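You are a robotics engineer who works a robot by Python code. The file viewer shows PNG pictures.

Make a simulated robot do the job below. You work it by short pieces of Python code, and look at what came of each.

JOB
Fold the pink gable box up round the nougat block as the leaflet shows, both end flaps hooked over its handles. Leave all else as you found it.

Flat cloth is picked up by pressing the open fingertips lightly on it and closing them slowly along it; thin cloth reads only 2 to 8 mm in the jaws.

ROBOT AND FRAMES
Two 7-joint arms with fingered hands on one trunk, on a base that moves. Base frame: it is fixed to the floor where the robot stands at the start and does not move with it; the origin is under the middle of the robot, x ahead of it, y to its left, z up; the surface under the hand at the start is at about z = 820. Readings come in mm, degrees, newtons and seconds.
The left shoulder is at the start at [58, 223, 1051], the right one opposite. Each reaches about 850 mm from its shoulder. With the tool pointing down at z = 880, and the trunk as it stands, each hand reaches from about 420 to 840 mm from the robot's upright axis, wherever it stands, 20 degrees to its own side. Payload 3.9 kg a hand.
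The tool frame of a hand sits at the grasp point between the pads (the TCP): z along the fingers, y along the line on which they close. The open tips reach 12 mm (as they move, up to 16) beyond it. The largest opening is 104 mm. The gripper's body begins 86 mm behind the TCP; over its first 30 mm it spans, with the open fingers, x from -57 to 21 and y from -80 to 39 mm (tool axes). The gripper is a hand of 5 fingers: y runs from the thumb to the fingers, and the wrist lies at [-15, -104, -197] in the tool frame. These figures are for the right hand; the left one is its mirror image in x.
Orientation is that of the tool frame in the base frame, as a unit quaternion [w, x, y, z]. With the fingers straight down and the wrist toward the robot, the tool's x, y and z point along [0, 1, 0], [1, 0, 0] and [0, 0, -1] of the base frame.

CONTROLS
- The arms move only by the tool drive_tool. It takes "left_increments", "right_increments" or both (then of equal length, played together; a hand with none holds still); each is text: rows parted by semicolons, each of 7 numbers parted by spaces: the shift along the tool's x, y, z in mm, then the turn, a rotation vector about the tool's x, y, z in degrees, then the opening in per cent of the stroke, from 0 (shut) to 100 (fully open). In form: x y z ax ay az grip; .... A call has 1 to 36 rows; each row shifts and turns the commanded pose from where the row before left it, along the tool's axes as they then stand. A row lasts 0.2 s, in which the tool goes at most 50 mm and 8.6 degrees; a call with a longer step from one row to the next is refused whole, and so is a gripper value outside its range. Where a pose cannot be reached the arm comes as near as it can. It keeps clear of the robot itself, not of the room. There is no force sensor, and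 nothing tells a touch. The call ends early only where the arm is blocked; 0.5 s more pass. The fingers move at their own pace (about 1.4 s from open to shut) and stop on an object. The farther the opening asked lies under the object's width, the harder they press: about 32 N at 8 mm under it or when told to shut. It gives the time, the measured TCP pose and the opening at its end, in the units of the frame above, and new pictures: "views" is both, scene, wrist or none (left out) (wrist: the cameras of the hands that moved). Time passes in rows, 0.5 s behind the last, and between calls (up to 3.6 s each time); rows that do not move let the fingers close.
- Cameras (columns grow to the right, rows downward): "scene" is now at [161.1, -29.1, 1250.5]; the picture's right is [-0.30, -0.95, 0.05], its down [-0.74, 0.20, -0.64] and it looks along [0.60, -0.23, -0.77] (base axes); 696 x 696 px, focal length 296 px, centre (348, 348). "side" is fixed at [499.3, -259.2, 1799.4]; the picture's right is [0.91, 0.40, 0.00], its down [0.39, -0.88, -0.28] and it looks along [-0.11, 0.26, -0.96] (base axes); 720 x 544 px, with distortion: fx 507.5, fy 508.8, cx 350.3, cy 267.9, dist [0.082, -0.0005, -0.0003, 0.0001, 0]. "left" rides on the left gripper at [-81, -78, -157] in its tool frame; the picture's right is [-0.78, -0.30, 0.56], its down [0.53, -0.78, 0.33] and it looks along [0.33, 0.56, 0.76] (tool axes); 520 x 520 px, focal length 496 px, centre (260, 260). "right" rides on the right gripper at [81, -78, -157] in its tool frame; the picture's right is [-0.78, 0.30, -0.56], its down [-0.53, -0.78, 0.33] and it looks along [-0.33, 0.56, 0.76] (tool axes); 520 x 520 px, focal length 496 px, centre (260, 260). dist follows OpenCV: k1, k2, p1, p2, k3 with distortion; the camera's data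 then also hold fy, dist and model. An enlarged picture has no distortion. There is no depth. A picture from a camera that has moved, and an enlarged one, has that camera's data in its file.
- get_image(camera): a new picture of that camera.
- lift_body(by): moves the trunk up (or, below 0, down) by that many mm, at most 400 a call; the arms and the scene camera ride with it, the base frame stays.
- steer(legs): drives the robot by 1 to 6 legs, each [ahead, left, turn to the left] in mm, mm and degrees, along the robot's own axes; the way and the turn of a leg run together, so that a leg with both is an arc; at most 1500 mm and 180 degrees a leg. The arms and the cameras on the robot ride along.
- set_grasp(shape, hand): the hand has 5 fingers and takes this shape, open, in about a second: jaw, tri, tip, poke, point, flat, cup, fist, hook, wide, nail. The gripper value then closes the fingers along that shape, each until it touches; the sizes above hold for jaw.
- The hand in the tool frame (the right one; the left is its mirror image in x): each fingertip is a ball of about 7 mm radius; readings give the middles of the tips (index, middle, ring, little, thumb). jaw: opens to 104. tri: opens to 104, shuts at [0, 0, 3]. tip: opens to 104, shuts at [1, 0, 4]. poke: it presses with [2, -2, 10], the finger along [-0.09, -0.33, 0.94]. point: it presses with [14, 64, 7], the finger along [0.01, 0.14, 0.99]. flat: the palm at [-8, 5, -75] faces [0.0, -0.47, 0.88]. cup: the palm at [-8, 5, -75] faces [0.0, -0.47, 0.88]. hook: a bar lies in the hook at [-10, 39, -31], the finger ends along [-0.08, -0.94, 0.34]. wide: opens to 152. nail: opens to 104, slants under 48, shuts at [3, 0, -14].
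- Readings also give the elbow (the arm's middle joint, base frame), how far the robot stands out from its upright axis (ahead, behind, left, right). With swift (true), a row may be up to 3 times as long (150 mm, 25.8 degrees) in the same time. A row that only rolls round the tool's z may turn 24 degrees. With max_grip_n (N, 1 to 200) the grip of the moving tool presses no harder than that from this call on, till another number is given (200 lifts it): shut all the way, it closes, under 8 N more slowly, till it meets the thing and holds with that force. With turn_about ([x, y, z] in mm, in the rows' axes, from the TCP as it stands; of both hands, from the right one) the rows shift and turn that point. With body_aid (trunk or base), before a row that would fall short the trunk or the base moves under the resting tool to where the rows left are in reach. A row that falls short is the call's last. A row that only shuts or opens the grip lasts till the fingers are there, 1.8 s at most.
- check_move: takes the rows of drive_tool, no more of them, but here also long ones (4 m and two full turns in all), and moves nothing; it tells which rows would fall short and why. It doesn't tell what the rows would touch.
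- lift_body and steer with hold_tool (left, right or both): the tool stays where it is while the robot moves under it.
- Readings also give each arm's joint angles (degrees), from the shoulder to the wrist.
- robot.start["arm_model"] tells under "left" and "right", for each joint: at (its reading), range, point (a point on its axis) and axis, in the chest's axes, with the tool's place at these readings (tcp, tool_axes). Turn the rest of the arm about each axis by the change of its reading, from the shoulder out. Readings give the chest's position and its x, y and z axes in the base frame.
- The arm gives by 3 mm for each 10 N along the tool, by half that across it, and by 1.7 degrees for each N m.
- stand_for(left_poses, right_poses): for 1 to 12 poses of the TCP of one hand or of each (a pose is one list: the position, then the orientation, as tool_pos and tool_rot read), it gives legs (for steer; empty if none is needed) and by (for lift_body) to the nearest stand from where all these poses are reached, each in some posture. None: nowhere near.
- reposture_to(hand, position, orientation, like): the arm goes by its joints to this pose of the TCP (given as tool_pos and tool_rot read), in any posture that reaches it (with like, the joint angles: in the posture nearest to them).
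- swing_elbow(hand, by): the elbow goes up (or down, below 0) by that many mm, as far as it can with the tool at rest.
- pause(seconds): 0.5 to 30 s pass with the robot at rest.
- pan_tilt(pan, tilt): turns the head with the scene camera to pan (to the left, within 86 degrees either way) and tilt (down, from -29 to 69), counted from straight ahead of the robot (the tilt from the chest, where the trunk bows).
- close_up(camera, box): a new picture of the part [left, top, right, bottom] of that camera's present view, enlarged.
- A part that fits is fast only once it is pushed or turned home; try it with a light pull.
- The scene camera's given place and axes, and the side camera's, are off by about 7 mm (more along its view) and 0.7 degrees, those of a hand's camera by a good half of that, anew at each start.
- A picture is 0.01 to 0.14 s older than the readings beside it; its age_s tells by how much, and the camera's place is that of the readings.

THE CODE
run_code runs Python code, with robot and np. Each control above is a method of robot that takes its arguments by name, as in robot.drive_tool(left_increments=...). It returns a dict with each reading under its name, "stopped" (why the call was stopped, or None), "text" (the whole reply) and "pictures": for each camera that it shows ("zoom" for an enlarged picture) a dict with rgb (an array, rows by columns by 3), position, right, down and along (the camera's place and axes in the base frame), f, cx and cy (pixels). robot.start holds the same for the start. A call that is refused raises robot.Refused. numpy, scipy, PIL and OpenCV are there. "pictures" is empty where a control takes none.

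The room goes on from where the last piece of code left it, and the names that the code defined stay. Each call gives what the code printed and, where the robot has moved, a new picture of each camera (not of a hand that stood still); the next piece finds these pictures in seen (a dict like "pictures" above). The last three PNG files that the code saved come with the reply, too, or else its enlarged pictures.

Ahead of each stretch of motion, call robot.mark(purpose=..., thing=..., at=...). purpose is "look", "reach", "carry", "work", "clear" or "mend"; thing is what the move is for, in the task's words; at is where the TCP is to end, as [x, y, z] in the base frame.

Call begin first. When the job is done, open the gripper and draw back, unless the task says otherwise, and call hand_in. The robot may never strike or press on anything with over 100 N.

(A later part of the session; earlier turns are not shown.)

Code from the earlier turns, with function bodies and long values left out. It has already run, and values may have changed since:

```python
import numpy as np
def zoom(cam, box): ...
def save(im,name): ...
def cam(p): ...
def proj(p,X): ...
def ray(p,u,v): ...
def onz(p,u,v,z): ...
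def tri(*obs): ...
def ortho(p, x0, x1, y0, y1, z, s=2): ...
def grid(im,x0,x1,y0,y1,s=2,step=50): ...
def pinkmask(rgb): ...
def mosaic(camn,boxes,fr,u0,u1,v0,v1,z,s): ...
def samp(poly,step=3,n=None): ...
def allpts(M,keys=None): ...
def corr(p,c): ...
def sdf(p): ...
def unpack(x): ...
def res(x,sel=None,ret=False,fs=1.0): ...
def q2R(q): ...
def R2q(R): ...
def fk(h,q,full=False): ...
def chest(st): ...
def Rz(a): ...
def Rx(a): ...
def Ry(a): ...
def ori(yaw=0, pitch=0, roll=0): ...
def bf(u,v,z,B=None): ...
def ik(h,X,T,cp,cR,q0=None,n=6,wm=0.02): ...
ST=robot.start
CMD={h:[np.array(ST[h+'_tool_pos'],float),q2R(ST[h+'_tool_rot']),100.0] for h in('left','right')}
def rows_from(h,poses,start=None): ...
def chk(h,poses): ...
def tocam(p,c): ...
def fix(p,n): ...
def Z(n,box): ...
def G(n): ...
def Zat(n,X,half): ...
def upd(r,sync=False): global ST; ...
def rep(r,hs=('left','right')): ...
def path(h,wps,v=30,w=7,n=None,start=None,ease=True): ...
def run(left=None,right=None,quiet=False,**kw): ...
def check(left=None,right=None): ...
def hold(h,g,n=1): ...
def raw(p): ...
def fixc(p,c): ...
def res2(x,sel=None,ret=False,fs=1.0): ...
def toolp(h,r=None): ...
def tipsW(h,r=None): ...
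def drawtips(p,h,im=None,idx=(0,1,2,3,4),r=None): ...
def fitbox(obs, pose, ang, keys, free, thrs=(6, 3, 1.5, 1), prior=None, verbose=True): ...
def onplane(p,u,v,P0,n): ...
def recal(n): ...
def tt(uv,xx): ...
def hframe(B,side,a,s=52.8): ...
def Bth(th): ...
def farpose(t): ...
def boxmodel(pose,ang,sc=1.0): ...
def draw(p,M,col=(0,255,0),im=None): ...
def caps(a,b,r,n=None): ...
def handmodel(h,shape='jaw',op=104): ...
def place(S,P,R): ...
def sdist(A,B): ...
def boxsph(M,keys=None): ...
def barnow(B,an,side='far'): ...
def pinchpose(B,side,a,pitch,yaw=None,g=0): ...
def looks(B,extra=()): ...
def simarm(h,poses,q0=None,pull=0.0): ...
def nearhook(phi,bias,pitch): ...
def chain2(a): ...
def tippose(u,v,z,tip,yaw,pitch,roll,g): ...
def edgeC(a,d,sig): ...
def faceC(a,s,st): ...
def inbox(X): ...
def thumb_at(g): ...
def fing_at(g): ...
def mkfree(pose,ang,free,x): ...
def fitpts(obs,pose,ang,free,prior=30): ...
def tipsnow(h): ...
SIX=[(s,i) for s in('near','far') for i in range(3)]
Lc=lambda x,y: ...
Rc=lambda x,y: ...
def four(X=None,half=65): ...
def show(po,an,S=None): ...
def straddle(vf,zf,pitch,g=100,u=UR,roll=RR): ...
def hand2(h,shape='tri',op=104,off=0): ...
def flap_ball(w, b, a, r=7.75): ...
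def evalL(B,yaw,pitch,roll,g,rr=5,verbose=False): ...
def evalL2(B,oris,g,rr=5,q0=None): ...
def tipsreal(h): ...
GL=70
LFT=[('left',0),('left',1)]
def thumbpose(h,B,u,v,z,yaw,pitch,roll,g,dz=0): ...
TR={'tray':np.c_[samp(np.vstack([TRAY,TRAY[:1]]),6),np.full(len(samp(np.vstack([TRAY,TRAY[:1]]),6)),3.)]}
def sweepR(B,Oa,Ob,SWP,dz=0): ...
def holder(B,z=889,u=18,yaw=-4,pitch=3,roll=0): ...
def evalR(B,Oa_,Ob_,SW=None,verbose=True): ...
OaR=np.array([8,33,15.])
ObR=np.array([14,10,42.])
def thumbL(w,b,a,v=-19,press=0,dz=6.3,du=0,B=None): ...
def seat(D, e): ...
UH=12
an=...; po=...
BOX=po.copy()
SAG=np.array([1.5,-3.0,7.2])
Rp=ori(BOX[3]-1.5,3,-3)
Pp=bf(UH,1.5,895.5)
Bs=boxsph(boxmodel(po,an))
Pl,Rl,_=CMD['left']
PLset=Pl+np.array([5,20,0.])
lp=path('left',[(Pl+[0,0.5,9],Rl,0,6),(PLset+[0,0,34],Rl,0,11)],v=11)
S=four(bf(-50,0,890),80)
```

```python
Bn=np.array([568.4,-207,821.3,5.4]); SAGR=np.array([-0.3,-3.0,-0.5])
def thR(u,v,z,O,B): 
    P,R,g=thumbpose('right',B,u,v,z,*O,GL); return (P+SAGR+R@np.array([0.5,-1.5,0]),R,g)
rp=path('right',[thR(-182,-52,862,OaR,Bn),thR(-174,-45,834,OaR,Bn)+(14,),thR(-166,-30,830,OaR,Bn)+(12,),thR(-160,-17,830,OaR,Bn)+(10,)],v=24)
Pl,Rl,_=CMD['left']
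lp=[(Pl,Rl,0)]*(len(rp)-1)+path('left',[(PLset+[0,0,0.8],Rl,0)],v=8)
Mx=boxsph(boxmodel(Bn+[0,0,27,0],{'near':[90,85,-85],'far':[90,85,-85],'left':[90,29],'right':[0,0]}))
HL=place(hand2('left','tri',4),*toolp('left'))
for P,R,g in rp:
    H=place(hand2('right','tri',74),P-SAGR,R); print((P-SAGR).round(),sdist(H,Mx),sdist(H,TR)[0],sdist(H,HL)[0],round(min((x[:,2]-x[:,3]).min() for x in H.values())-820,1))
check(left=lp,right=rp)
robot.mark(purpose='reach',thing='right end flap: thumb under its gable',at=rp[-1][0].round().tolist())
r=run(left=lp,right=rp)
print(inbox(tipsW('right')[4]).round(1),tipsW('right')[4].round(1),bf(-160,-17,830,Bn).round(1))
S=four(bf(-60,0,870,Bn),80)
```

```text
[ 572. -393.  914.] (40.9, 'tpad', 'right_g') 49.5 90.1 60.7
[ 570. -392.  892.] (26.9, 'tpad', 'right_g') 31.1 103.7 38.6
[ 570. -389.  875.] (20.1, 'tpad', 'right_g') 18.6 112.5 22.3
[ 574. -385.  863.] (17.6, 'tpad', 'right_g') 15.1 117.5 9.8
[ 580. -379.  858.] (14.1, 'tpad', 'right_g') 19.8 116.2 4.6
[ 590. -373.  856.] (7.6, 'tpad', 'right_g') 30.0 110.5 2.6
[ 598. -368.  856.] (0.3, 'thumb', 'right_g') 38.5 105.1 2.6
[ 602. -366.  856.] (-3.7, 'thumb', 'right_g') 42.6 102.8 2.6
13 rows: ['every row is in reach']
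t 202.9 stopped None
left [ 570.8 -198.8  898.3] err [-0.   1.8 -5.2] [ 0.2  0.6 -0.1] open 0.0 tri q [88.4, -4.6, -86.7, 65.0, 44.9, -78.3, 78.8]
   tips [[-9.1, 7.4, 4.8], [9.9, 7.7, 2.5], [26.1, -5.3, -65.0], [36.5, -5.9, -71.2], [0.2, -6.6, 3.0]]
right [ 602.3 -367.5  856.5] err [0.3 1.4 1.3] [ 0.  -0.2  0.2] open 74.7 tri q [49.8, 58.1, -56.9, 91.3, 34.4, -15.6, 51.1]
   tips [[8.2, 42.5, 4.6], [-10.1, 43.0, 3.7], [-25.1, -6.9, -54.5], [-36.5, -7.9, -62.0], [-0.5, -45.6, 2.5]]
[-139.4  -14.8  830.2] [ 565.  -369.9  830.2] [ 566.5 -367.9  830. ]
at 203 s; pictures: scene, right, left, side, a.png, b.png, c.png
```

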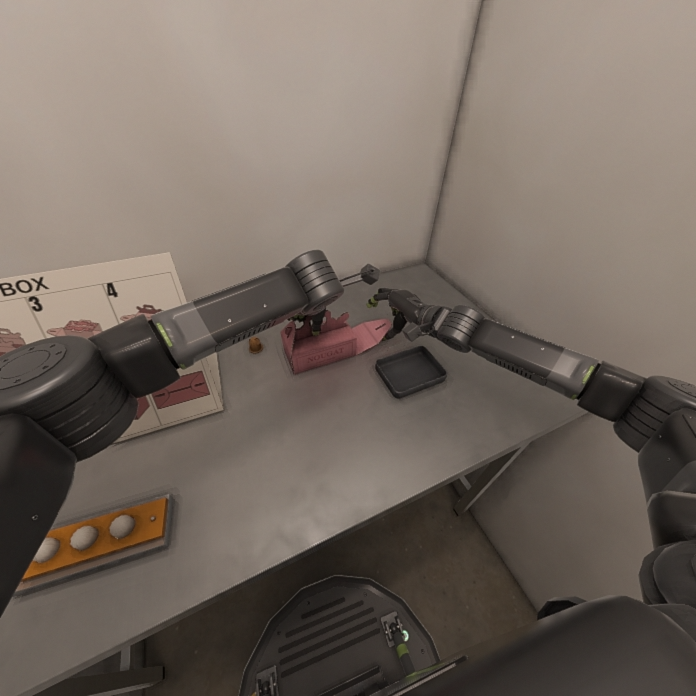

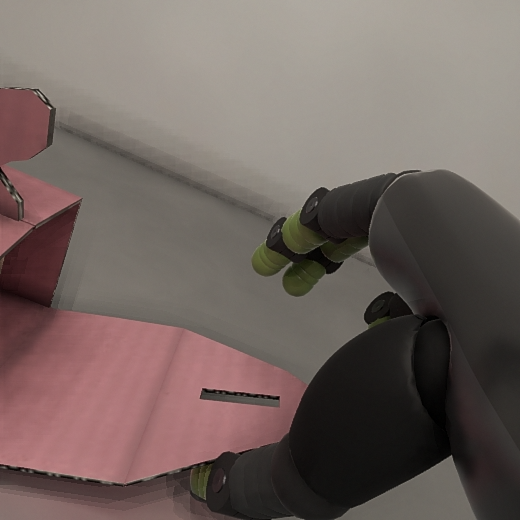

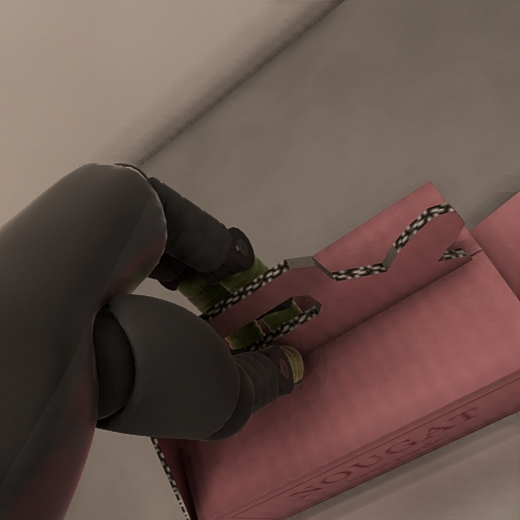

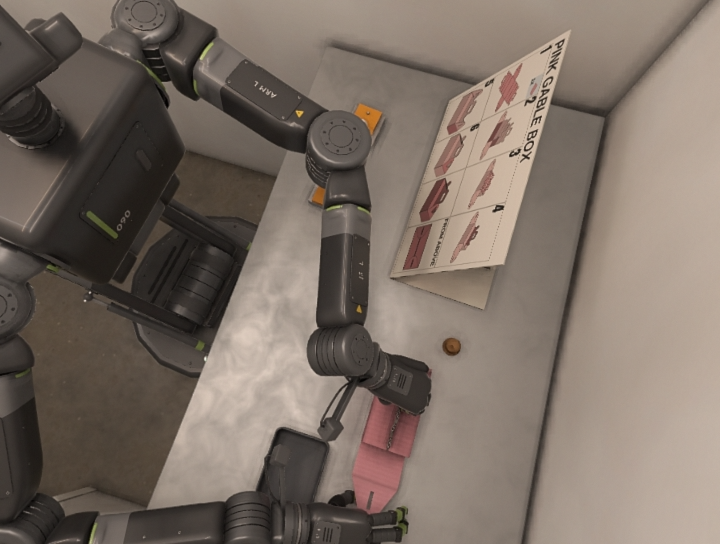

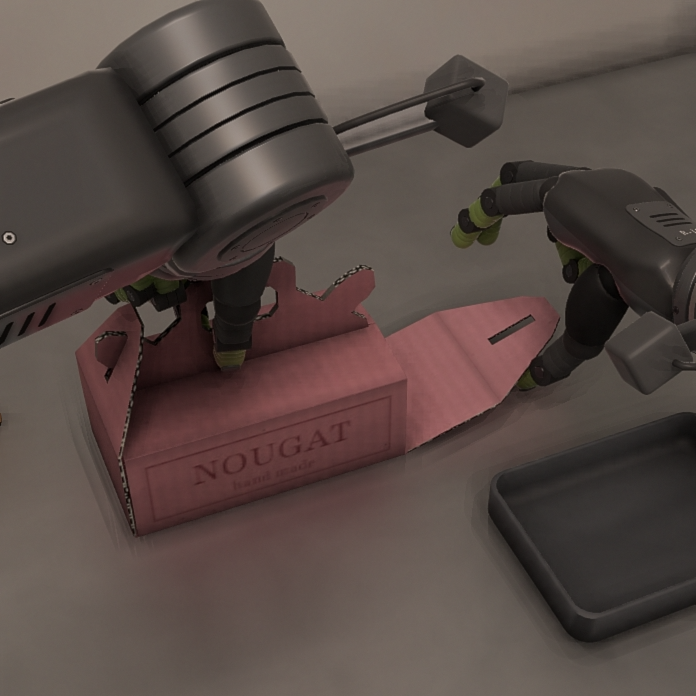

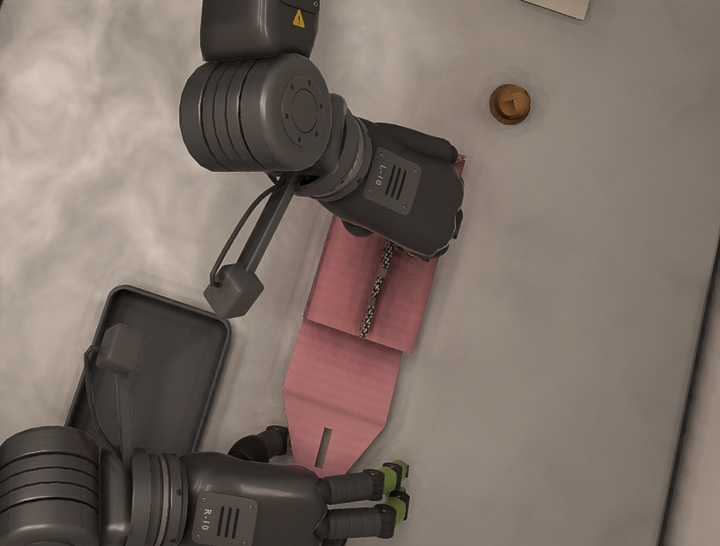

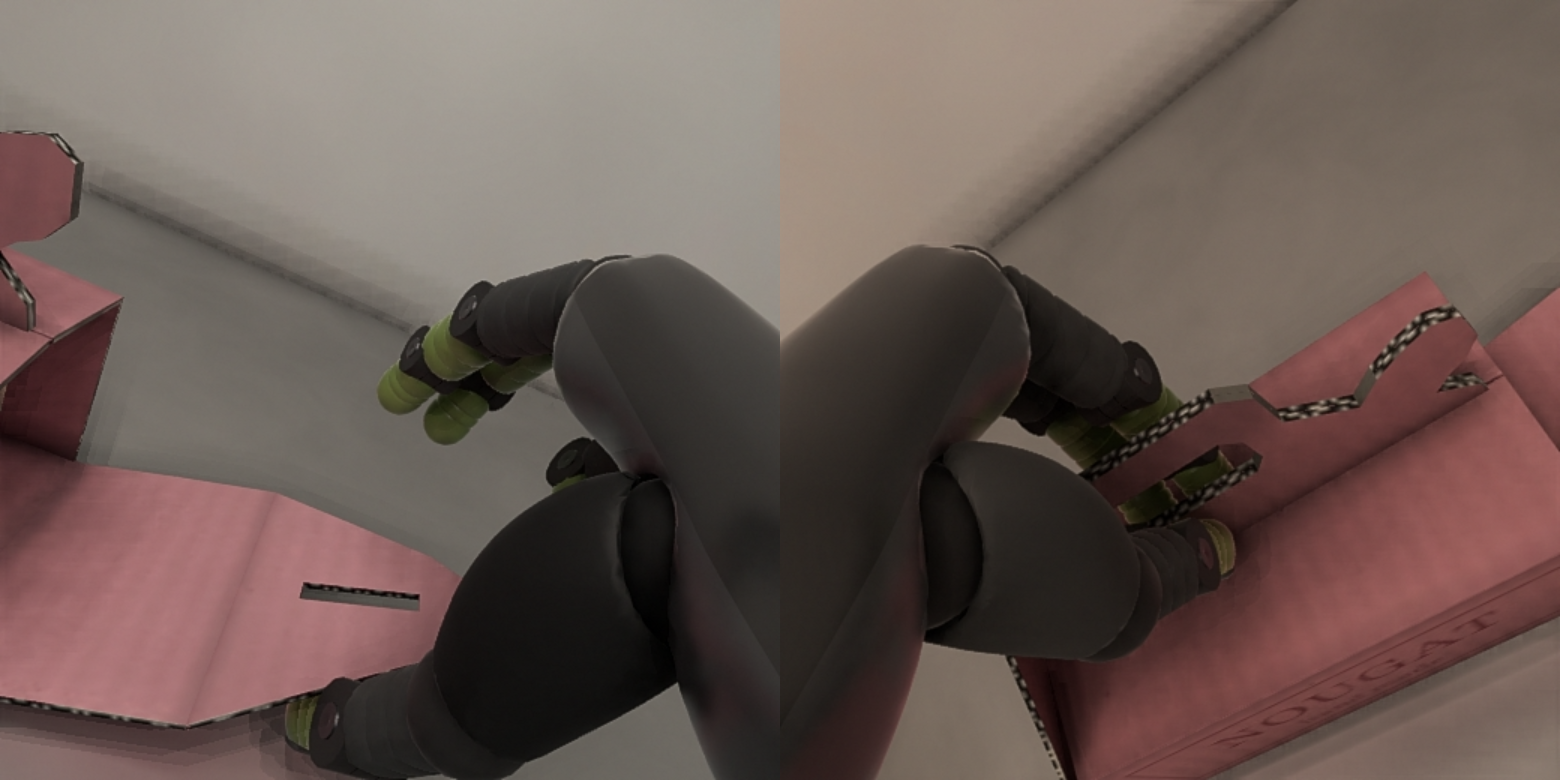

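```python
RGT=[('right',0),('right',1)]
obs=[(S[0],'left_w2',0,(135,535)),(S[0],'left_w2',1,(121,457)),(S[0],'near_w2',1,(407,379)),(S[0],'near_w2',0,(405,452)),(S[0],'left_w1',1,(76,355)),
(S[1],'far_w2',1,(412,352)),(S[1],'near_w2',1,(306,319)),(S[1],'right_g',5,(284,387)),(S[1],'right_g',0,(386,425)),(S[0],'right_g',5,(497,405)),(S[0],'right_g',0,(437,311)),
(S[2],'far_w2',1,Rc(122,298)),(S[2],'far_w2',0,Rc(80,461)),(S[2],'right_g',0,Rc(276,493)),(S[2],'right_g',5,Rc(189,726)),(S[2],'near_h',21,Rc(75,165)),(S[2],'far_h',21,Rc(82,163)),(S[2],'near_h',27,Rc(30,331)),(S[2],'near_r2',1,Rc(53,340)),
(S[2],'right_slot',0,Rc(304,583)),(S[2],'right_slot',2,Rc(419,610)),(S[1],'right_slot',0,(332,430)),(S[1],'right_slot',2,(314,465)),
(S[3],'near_h',14,Lc(1213,402)),(S[3],'far_h',14,Lc(1208,392)),(S[3],'near_h',16,Lc(1282,418)),(S[3],'far_w2',1,Lc(1425,271)),(S[3],'near_h',27,Lc(1488,388)),(S[3],'near_h',21,Lc(1459,316)),
(S[0],'near_h',21,(373,270)),(S[0],'near_h',27,(370,325)),(S[0],'left_g',3,(141,333))]
po,an=fitpts(obs,[569,-209,821.3,5.5],{'near':[90,86,-86],'far':[90,86,-86],'left':[90,29],'right':[10,5]},['x','y','th']+SIX+LFT+RGT,prior=10)
BOX=po.copy()
M=show(po,an,S)
print(inbox(tipsW('right')[4]).round(1),[inbox(t).round(1) for t in tipsW('left')[[0,1,4]]])
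```

```text
resid [1.6 1.2 1.3 0.9 2.  0.7 1.2 3.6 1.6 2.1 2.1 2.3 2.7 0.2 1.4 1.8 0.9 0.5
 0.4 1.  1.1 1.  0.3 0.3 0.7 1.2 0.5 1.3 0.6 1.7 2.6 4.2]
[ 569.  -208.4  821.3    6.4] {'near': array([ 91.,  85., -87.]), 'far': array([ 89.,  88., -88.]), 'left': array([90., 29.]), 'right': array([15.,  5.])}
near shoulder [ 75.  -40.2 876.7] base [7.500e+01 2.000e-01 8.795e+02] hole [ 1.570e+01 -1.000e-01  9.049e+02] [ 1.570e+01 -4.000e-01  9.252e+02] top [ 2.360e+01 -6.000e-01  9.393e+02] ear [ 6.630e+01 -3.000e-01  9.207e+02]
far shoulder [ 75.   41.9 876.7] base [ 75.    1.4 878.7] hole [ 15.7   1.9 904.1] [ 15.7   2.3 924.4] top [ 23.6   2.5 938.5] ear [ 66.3   2.2 919.9]
[-160.   -22.   830.2] [array([-2.000e-01,  1.020e+01,  8.943e+02]), array([ 18.9,  11. , 895.6]), array([  9.5,  -3.6, 895. ])]
at 203 s; pictures: a.png, b.png, c.png
```

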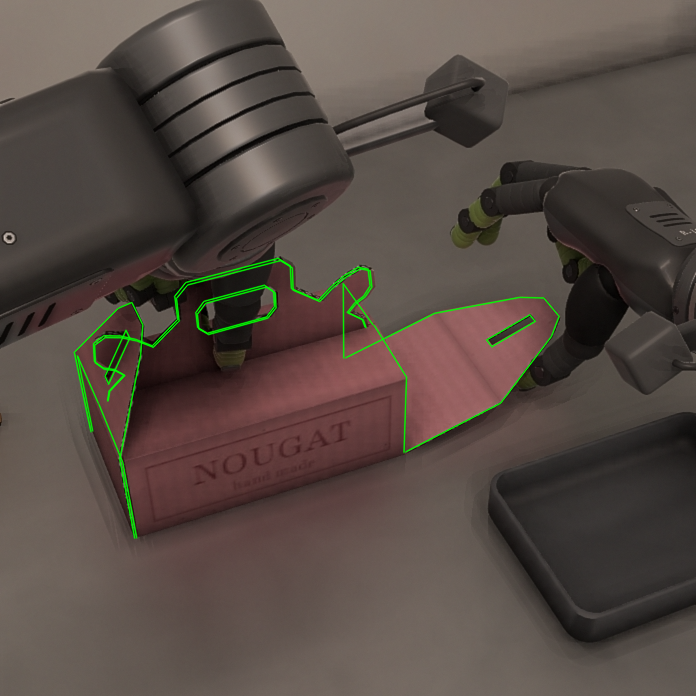

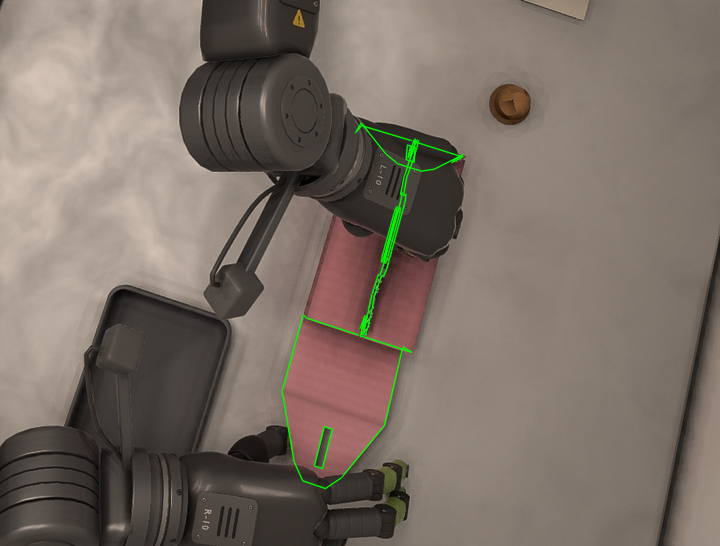

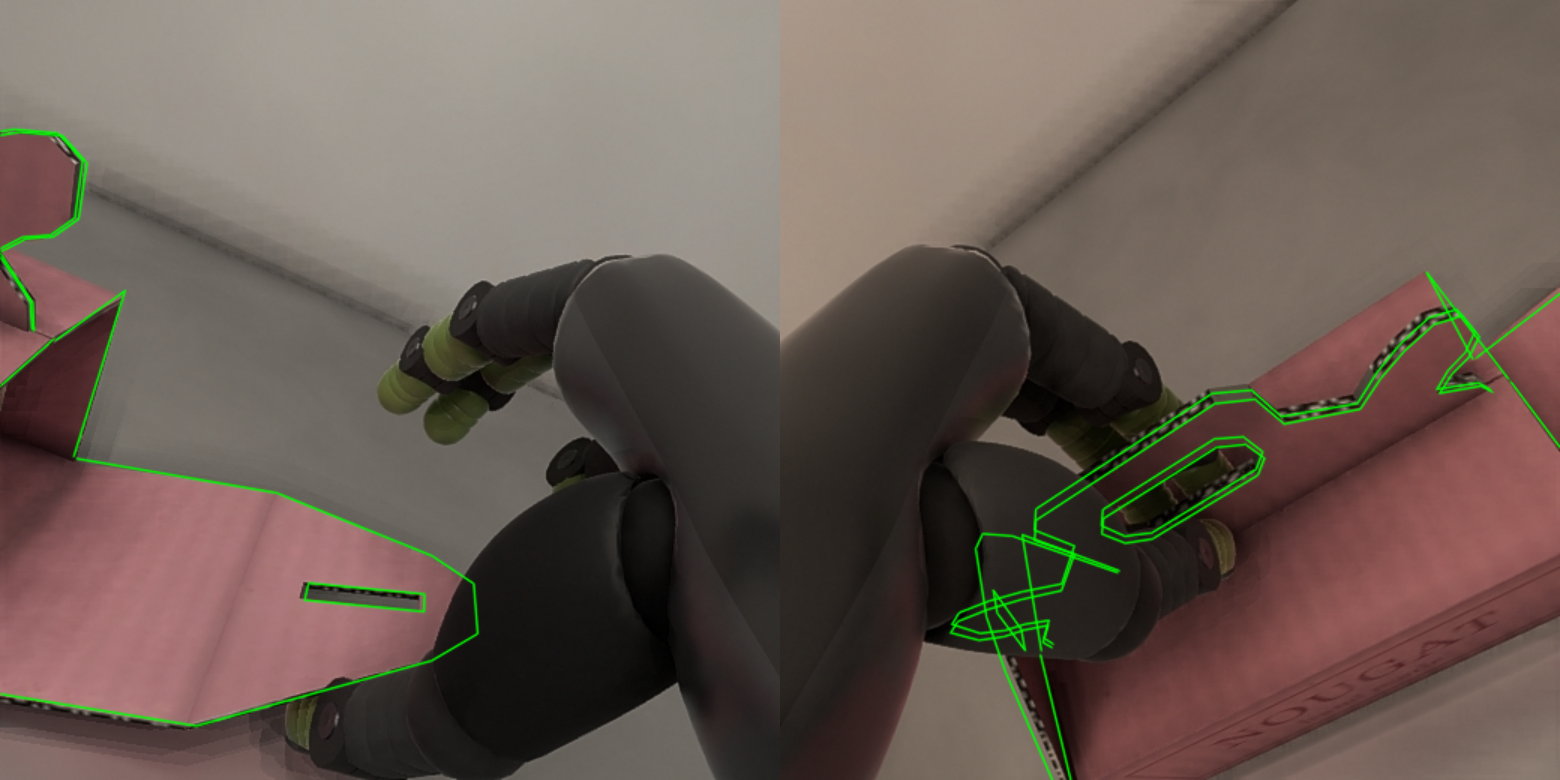

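```python
SAGR=np.array([0.5,-1.5,-0.8])
def thumbR(w,b,a,t,v=-17,press=0,du=0,Oa_=None,Ob_=None):
    u,z=flap_ball(w,b,a,7.75-press); O=OaR+(ObR-OaR)*t
    R=ori(BOX[3]+O[0],O[1],O[2]); tt_=np.array([-0.5,-45.3,2.6])
    return (bf(-(u+du),v,z)-R@tt_+SAGR,R,GL)
ObR=np.array([17,11,43.])
SW2=[(20,8,25,.08,-21),(35,9,24,.27,-19),(55,10,24,.55,-17.5),(68,10,24,.73,-17),(79,10,24,.87,-17)]
SW3=[(90,10,24,1,-17),(90,30,27,1,-17),(90,50,30,1,-17)]
HL=place(hand2('left','tri',4),*toolp('left'))
for w,b,a,t,v in SW2+SW3:
    P,R,g=thumbR(w,b,a,t,v); H=place(hand2('right','tri',74),P-SAGR,R)
    Mx=boxsph(boxmodel(BOX,dict(an,right=[w,b])))
    print(w,b,(P).round(),sdist({k:x for k,x in H.items() if k!='tpad'},Mx),sdist(H,HL),sdist(H,TR)[0])
rp=path('right',[thumbR(*s) for s in SW2],v=13,w=4)
full=rp+path('right',[thumbR(*s) for s in SW3],v=8,w=4,start=rp[-1])
for o in simarm('right',full): print(o[0],o[1])
check(right=full)
```

```text
20 8 [ 604. -366.  870.] (0.3, 'thumb', 'right_g') (62.8, 'cam', 'cam') 48.8
35 9 [ 607. -355.  887.] (-1.7, 'thumb', 'right_g') (44.1, 'cam', 'cam') 61.2
55 10 [ 608. -333.  904.] (1.8, 'thumb', 'right_g') (33.3, 'cam', 'cam') 78.6
68 10 [ 608. -315.  910.] (6.5, 'thumb', 'right_g') (32.0, 'cam', 'cam') 86.0
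79 10 [ 606. -298.  913.] (10.6, 'thumb', 'right_g') (31.1, 'cam', 'cam') 89.5
90 10 [ 605. -280.  913.] (14.3, 'thumb', 'right_g') (29.8, 'cam', 'cam') 92.4
90 30 [ 604. -270.  915.] (14.0, 'thumb', 'near_h') (20.6, 'cam', 'cam') 96.1
90 50 [ 602. -259.  913.] (10.1, 'thumb', 'near_h') (9.7, 'cam', 'cam') 97.9
[ 54.  59. -62.  90.  40. -14.  49.] [ 153. -580. 1012.]
[ 64.  61. -73.  89.  53. -12.  43.] [ 163. -584. 1038.]
[ 76.  61. -87.  87.  72.  -9.  33.] [ 175. -584. 1067.]
[ 84.  60. -96.  85. 100.  -9.  11.] [ 186. -581. 1087.]
[ 81.  59. -90.  83. 110. -15.   2.] [ 189. -577. 1079.]
[ 80.  57. -86.  80. 115. -21.  -2.] [ 195. -572. 1074.]
[ 79.  55. -83.  78. 120. -26.  -5.] [ 202. -566. 1071.]
[ 79.  54. -82.  75. 123. -30.  -7.] [ 210. -559. 1068.]
[ 79.  51. -80.  72. 126. -35.  -8.] [ 219. -551. 1065.]
[ 79.  50. -80.  70. 127. -37.  -9.] [ 224. -547. 1064.]
[ 78.  49. -79.  70. 128. -38.  -9.] [ 227. -544. 1063.]
[ 78.  48. -79.  68. 129. -40. -10.] [ 232. -538. 1061.]
[ 78.  47. -79.  67. 130. -42. -10.] [ 237. -533. 1060.]
[ 79.  47. -79.  68. 129. -41.  -8.] [ 238. -532. 1061.]
[ 79.  46. -80.  69. 129. -40.  -7.] [ 239. -531. 1061.]
[ 79.  46. -80.  69. 128. -39.  -7.] [ 240. -530. 1061.]
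16 rows: ['every row is in reach']
at 203 s; pictures: scene, side
```

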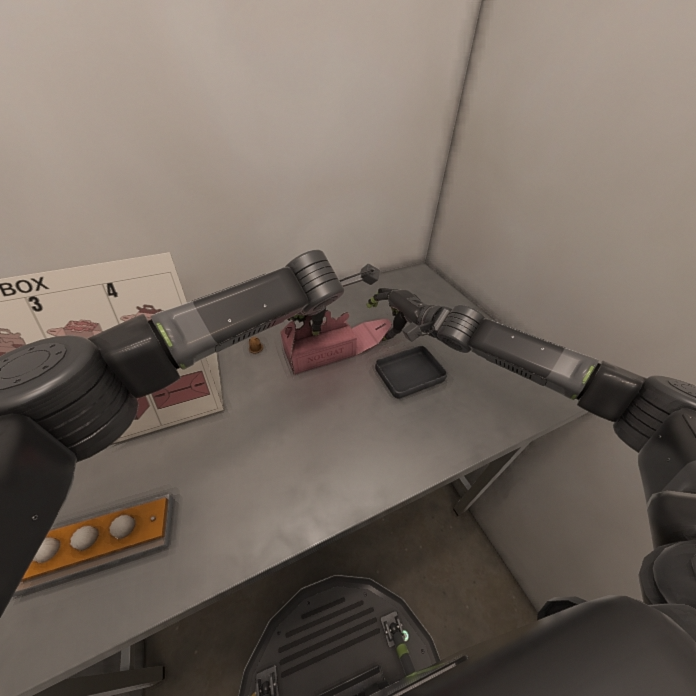

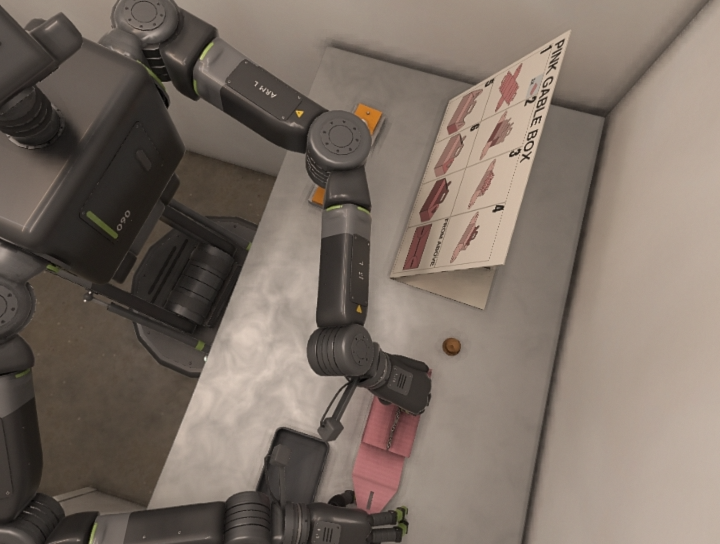

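```python
ObR=np.array([18,11,47.])
SW2=[(20,8,25,.08,-21),(35,9,24,.25,-19),(55,10,24,.50,-17.5),(68,10,24,.68,-17),(80,10,24,.83,-17)]
for w,b,a,t,v in SW2+SW3:
    P,R,g=thumbR(w,b,a,t,v); H=place(hand2('right','tri',74),P-SAGR,R); print(w,b,sdist(H,HL),end=' ')
rp=path('right',[thumbR(*s) for s in SW2],v=9,w=2.8)
print(len(rp)); print([tuple(o[0][4:6]) for o in simarm('right',rp)])
robot.mark(purpose='work',thing='right end wall: fold it up',at=rp[-1][0].round().tolist())
r=run(right=rp)
print(inbox(tipsW('right')[4]).round(1),flap_ball(80,10,24).round(1),ST['right_elbow'])
S=four(bf(-50,0,890),55)
```

```text
20 8 (63.2, 'cam', 'cam') 35 9 (45.7, 'cam', 'cam') 55 10 (35.6, 'cam', 'cam') 68 10 (36.0, 'cam', 'cam') 80 10 (36.3, 'cam', 'cam') 90 10 (42.5, 'cam', 'cam') 90 30 (33.0, 'cam', 'cam') 90 50 (22.2, 'cam', 'cam') 15
[(np.float64(39.0), np.float64(-14.0)), (np.float64(47.0), np.float64(-13.0)), (np.float64(57.0), np.float64(-11.0)), (np.float64(69.0), np.float64(-9.0)), (np.float64(88.0), np.float64(-8.0)), (np.float64(105.0), np.float64(-9.0)), (np.float64(110.0), np.float64(-14.0)), (np.float64(114.0), np.float64(-17.0)), (np.float64(117.0), np.float64(-21.0)), (np.float64(120.0), np.float64(-24.0)), (np.float64(123.0), np.float64(-27.0)), (np.float64(125.0), np.float64(-30.0)), (np.float64(127.0), np.float64(-33.0)), (np.float64(129.0), np.float64(-36.0)), (np.float64(129.0), np.float64(-37.0))]
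t 206.4 stopped None
right [ 605.3 -293.4  914.3] err [-1.   3.4  0.9] [ 0.1 -0.1 -0.1] open 73.7 tri q [76.4, 50.5, -76.6, 71.6, 127.4, -36.6, -8.4]
   tips [[8.2, 42.5, 4.6], [-10.1, 43.0, 3.7], [-25.1, -6.9, -54.5], [-36.5, -7.9, -62.0], [0.2, -44.5, 3.3]]
[-90.9 -16.6 903.5] [ 94.  903.4] [217.9, -547.4, 1057.0]
at 206 s; pictures: scene, right, side, a.png, b.png, c.png
```

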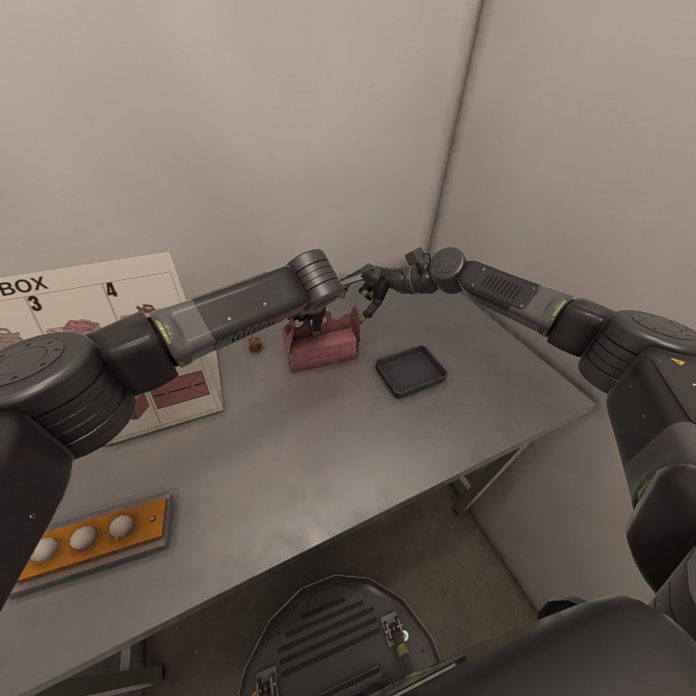

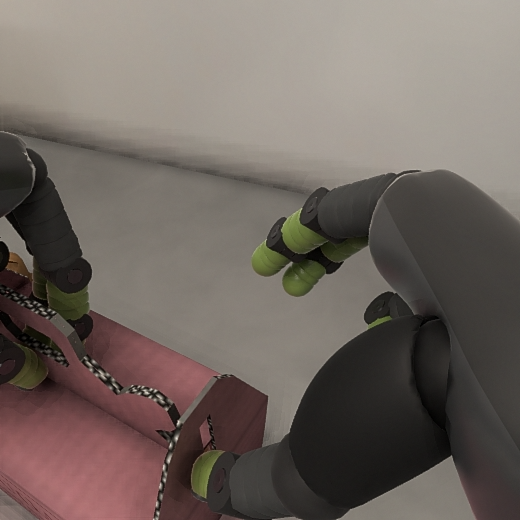

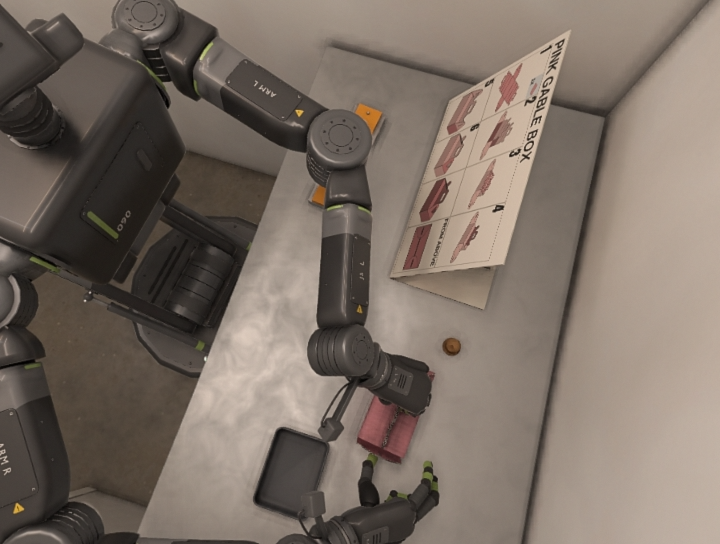

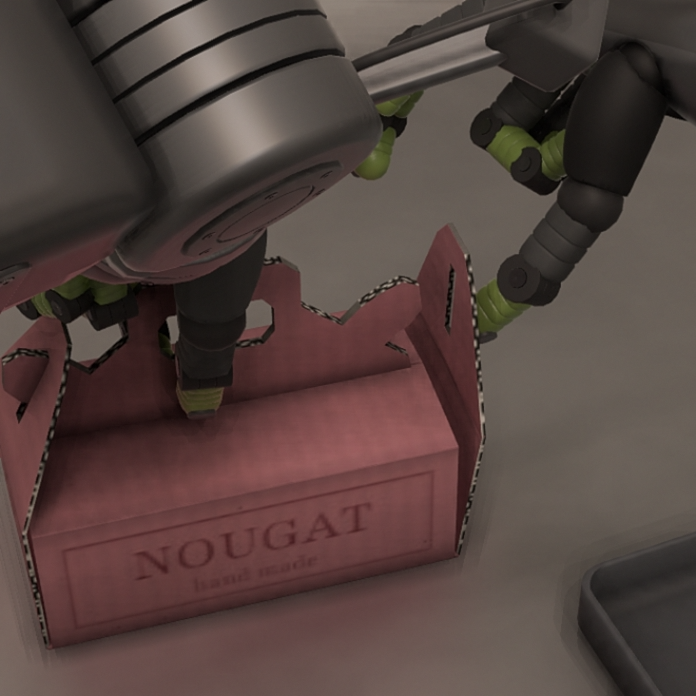

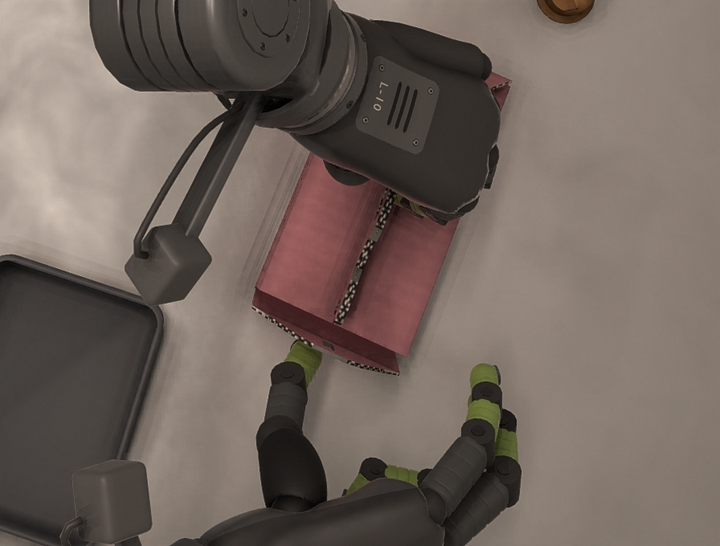

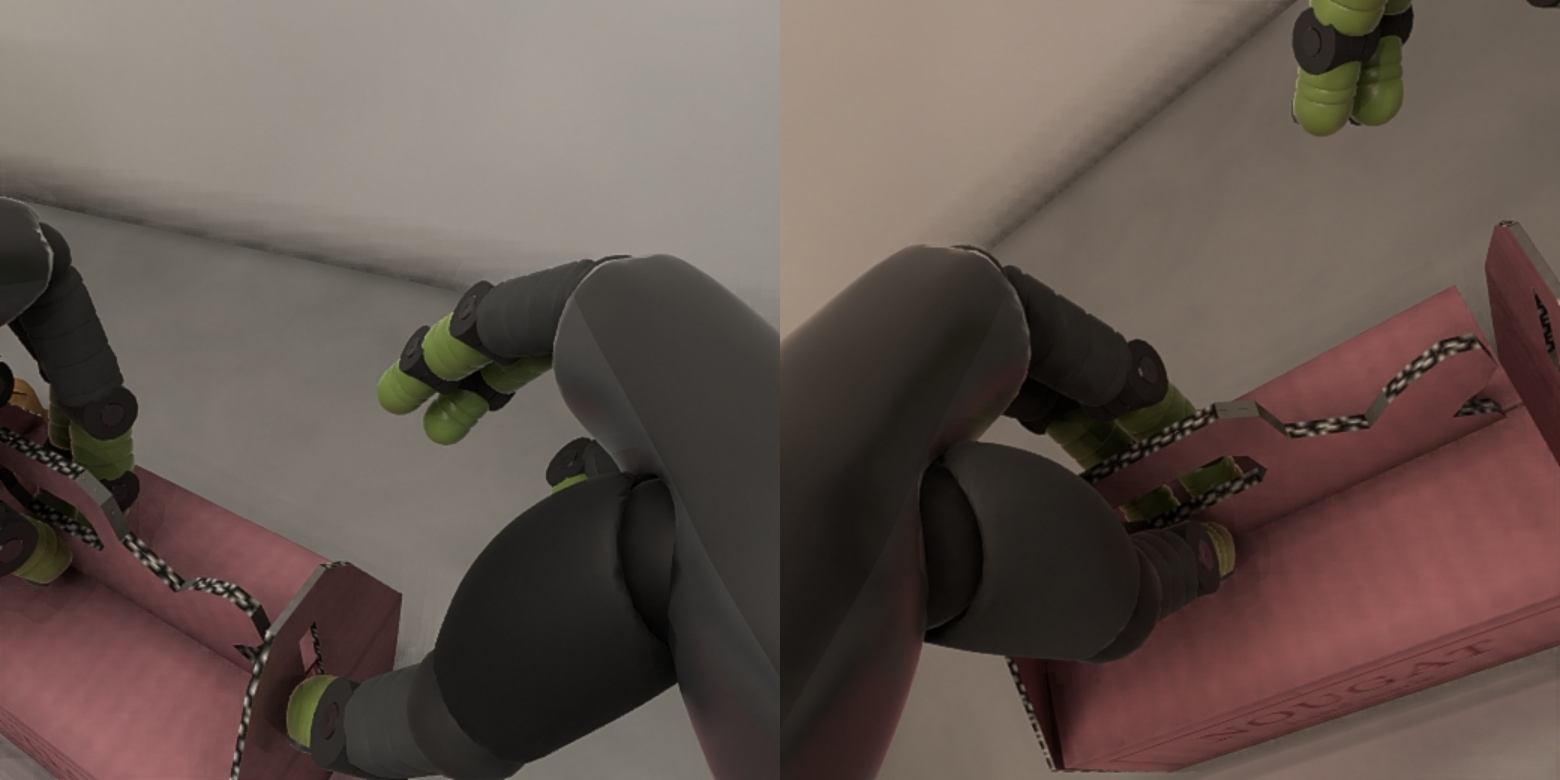

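```python
g_=Zat('side',bf(-80,-8,905),22)
obs=[(S[0],'left_w2',0,(47,647)),(S[0],'left_w2',1,(28,532)),(S[0],'near_w2',1,(458,449)),(S[0],'near_w2',0,(455,557)),(S[0],'right_g',5,(484,434)),(S[0],'right_g',2,(450,223)),
(S[1],'far_w2',1,(408,356)),(S[1],'near_w2',1,(257,286)),(S[1],'right_g',5,(252,307)),(S[1],'right_g',0,(399,374)),(S[1],'far_w1',1,(511,80)),
(S[2],'right_g',2,Rc(324,566)),(S[2],'right_g',3,Rc(264,647)),(S[2],'right_g',0,Rc(401,595)),(S[2],'near_h',21,Rc(251,612)),(S[2],'far_h',21,Rc(259,603)),(S[2],'near_h',17,Rc(178,590)),(S[2],'near_h',14,Rc(73,479)),
(S[3],'near_h',14,Lc(1218,417)),(S[3],'far_h',14,Lc(1214,403)),(S[3],'near_h',16,Lc(1289,437)),(S[3],'far_w2',1,Lc(1455,286)),(S[3],'near_h',27,Lc(1504,416)),(S[3],'near_h',21,Lc(1481,347)),(S[3],'right_g',2,Lc(1514,222)),
(S[0],'near_h',21,(418,285)),(S[0],'near_h',27,(411,364)),(S[0],'left_g',3,(69,360))]
po,an=fitpts(obs,[569,-208,821.3,-1],dict(an,right=[82,10]),['x','y','th']+SIX+LFT+RGT,prior=10)
BOX=po.copy()
M=show(po,an,S)
print(inbox(tipsW('right')[4]).round(1),[inbox(t).round(1) for t in tipsW('left')[[0,1,4]]])
save(g_['rgb'],'b.png')
```

```text
resid [1.4 2.3 1.5 0.7 1.1 1.  0.8 1.2 2.2 1.9 1.7 1.3 3.7 1.1 0.2 0.3 1.5 0.5
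 0.2 0.3 0.4 1.4 1.6 0.5 1.8 1.2 1.4 5.2]
[ 5.677e+02 -2.085e+02  8.213e+02  6.000e-01] {'near': array([ 91.,  84., -86.]), 'far': array([ 87.,  89., -86.]), 'left': array([89., 31.]), 'right': array([81.,  7.])}
near shoulder [ 75.  -39.9 876.7] base [7.500e+01 5.000e-01 8.801e+02] hole [ 15.7   0.  905.5] [ 1.570e+01 -3.000e-01  9.258e+02] top [ 2.360e+01 -5.000e-01  9.399e+02] ear [ 6.630e+01 -2.000e-01  9.213e+02]
far shoulder [ 75.   43.8 876.6] base [ 75.    3.4 879.5] hole [ 15.7   3.2 904.9] [ 15.7   3.1 925.2] top [ 23.6   3.1 939.3] ear [ 66.3   3.2 920.7]
[-92.   -6.1 903.5] [array([-4.000e-01,  1.030e+01,  8.961e+02]), array([ 19.7,  11.2, 894.6]), array([  9.3,  -3. , 894.9])]
at 206 s; pictures: a.png, c.png, b.png
```

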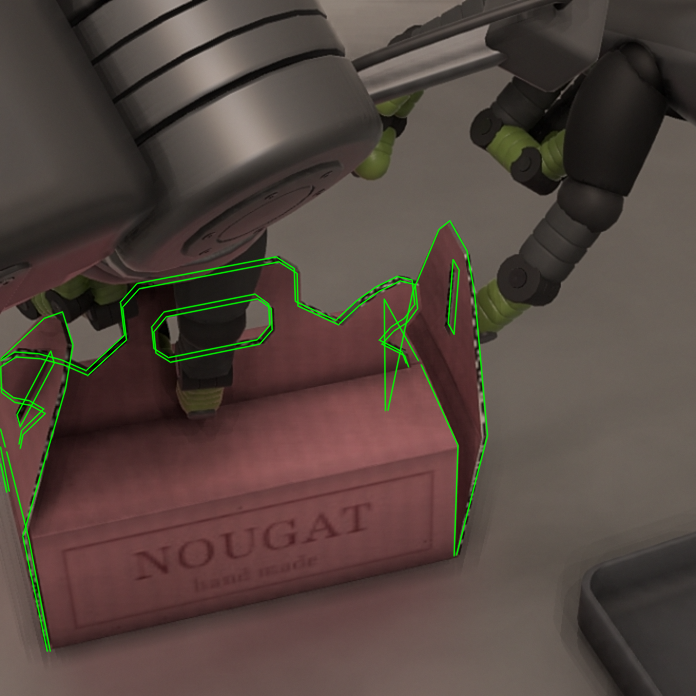

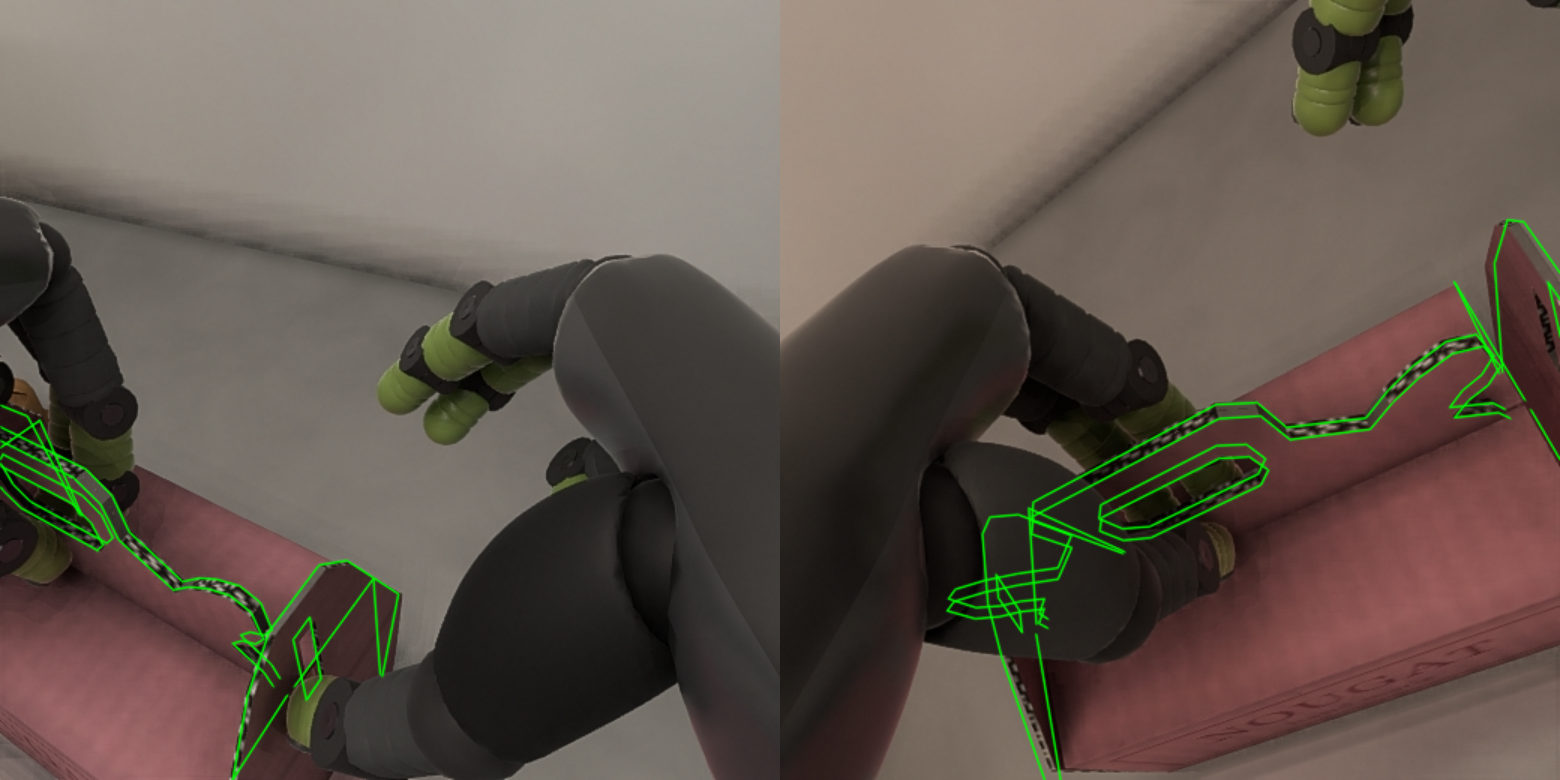

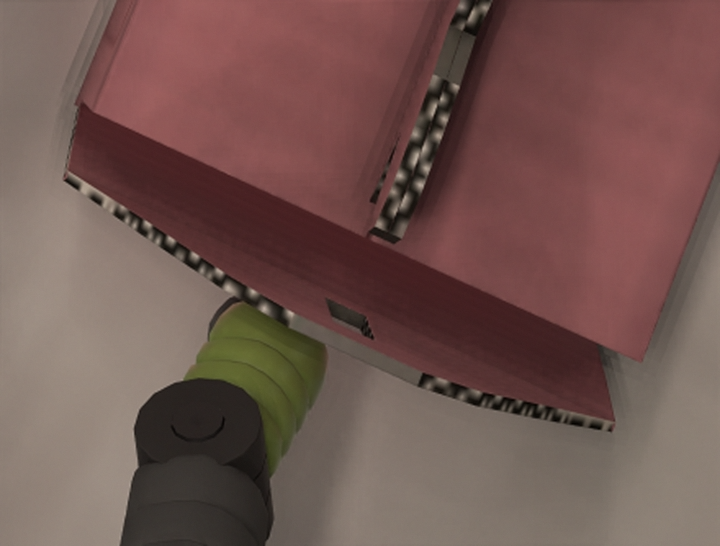

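```python
for nm,uv,z in [('slot bottom near',(327,298),894.7),('slot bottom far',(361,313),894.7),('slot top near',(335,322),923),('slot top far',(374,338),923),('tip near',(288,318),936),('tip far',(420,381),936),
                ('ear corner near',(373,228),918.2),('ear corner far',(403,238),918.2),('ear top near',(384,203),921),('ear top far',(413,213),921),('gable base near',(66,178),879.6),('gable base far',(613,428),879.6),('thumb',(270,345),903.5)]:
    print(nm,inbox(onz(g_,*uv,z)).round(1))
```

```text
slot bottom near [-8.490e+01 -7.000e-01  8.947e+02]
slot bottom far [-84.8   4.2 894.7]
slot top near [-8.62e+01 -7.00e-01  9.23e+02]
slot top far [-86.    4.8 923. ]
tip near [-87.6  -7.5 936. ]
tip far [-88.   11.1 936. ]
ear corner near [-7.350e+01 -1.000e-01  9.182e+02]
ear corner far [-73.1   4.  918.2]
ear top near [-6.99e+01 -2.00e-01  9.21e+02]
ear top far [-69.6   3.8 921. ]
gable base near [-85.  -39.  879.6]
gable base far [-85.7  43.  879.6]
thumb [-93.1  -6.2 903.5]
at 206 s; pictures: none, as the robot has not moved
```

```python
BOX=BOX+np.array([2,0,0,0.]); SAGR=np.array([0.8,-3.2,-0.8])
OaR=OaR+[3,0,0]; ObR=ObR+[3,0,0]
wp=[thumbR(81.5,8,24,.86,-13),thumbR(83,8,24,.9,-18),thumbR(90,8,24,.97,-18),thumbR(90,20,25.5,1,-18),thumbR(90,30,27,1,-18)]
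HL=place(hand2('left','tri',4),*toolp('left'))
print([sdist(place(hand2('right','tri',74),P-SAGR,R),HL)[0] for P,R,g in wp+[thumbR(90,50,30,1,-18)]],(wp[0][0]-CMD['right'][0]).round(1))
rp=path('right',wp,v=4.5,w=2.5); print(len(rp))
robot.mark(purpose='work',thing='right end flap: slot over the ears',at=rp[-1][0].round().tolist())
r=run(right=rp)
print(inbox(tipsW('right')[4]).round(1),flap_ball(90,30,27).round(1))
S=four(bf(-40,0,890),55)
```

```text
[33.2, 35.0, 33.0, 31.2, 26.1, 15.2] [-4.1 -1.1 -0.3]
9
t 208.8 stopped None
right [ 595.9 -270.9  916.8] err [-1.1  1.3  2. ] [-0.5 -0.2  0.2] open 76.0 tri q [76.0, 48.7, -76.0, 71.0, 128.9, -39.5, -5.3]
   tips [[8.2, 42.5, 4.6], [-10.1, 43.0, 3.7], [-25.1, -6.9, -54.5], [-36.5, -7.9, -62.0], [-2.4, -46.1, 2.9]]
[-72.5 -18.6 907.1] [ 69.2 907.6]
at 209 s; pictures: scene, right, side, a.png, b.png, c.png
```

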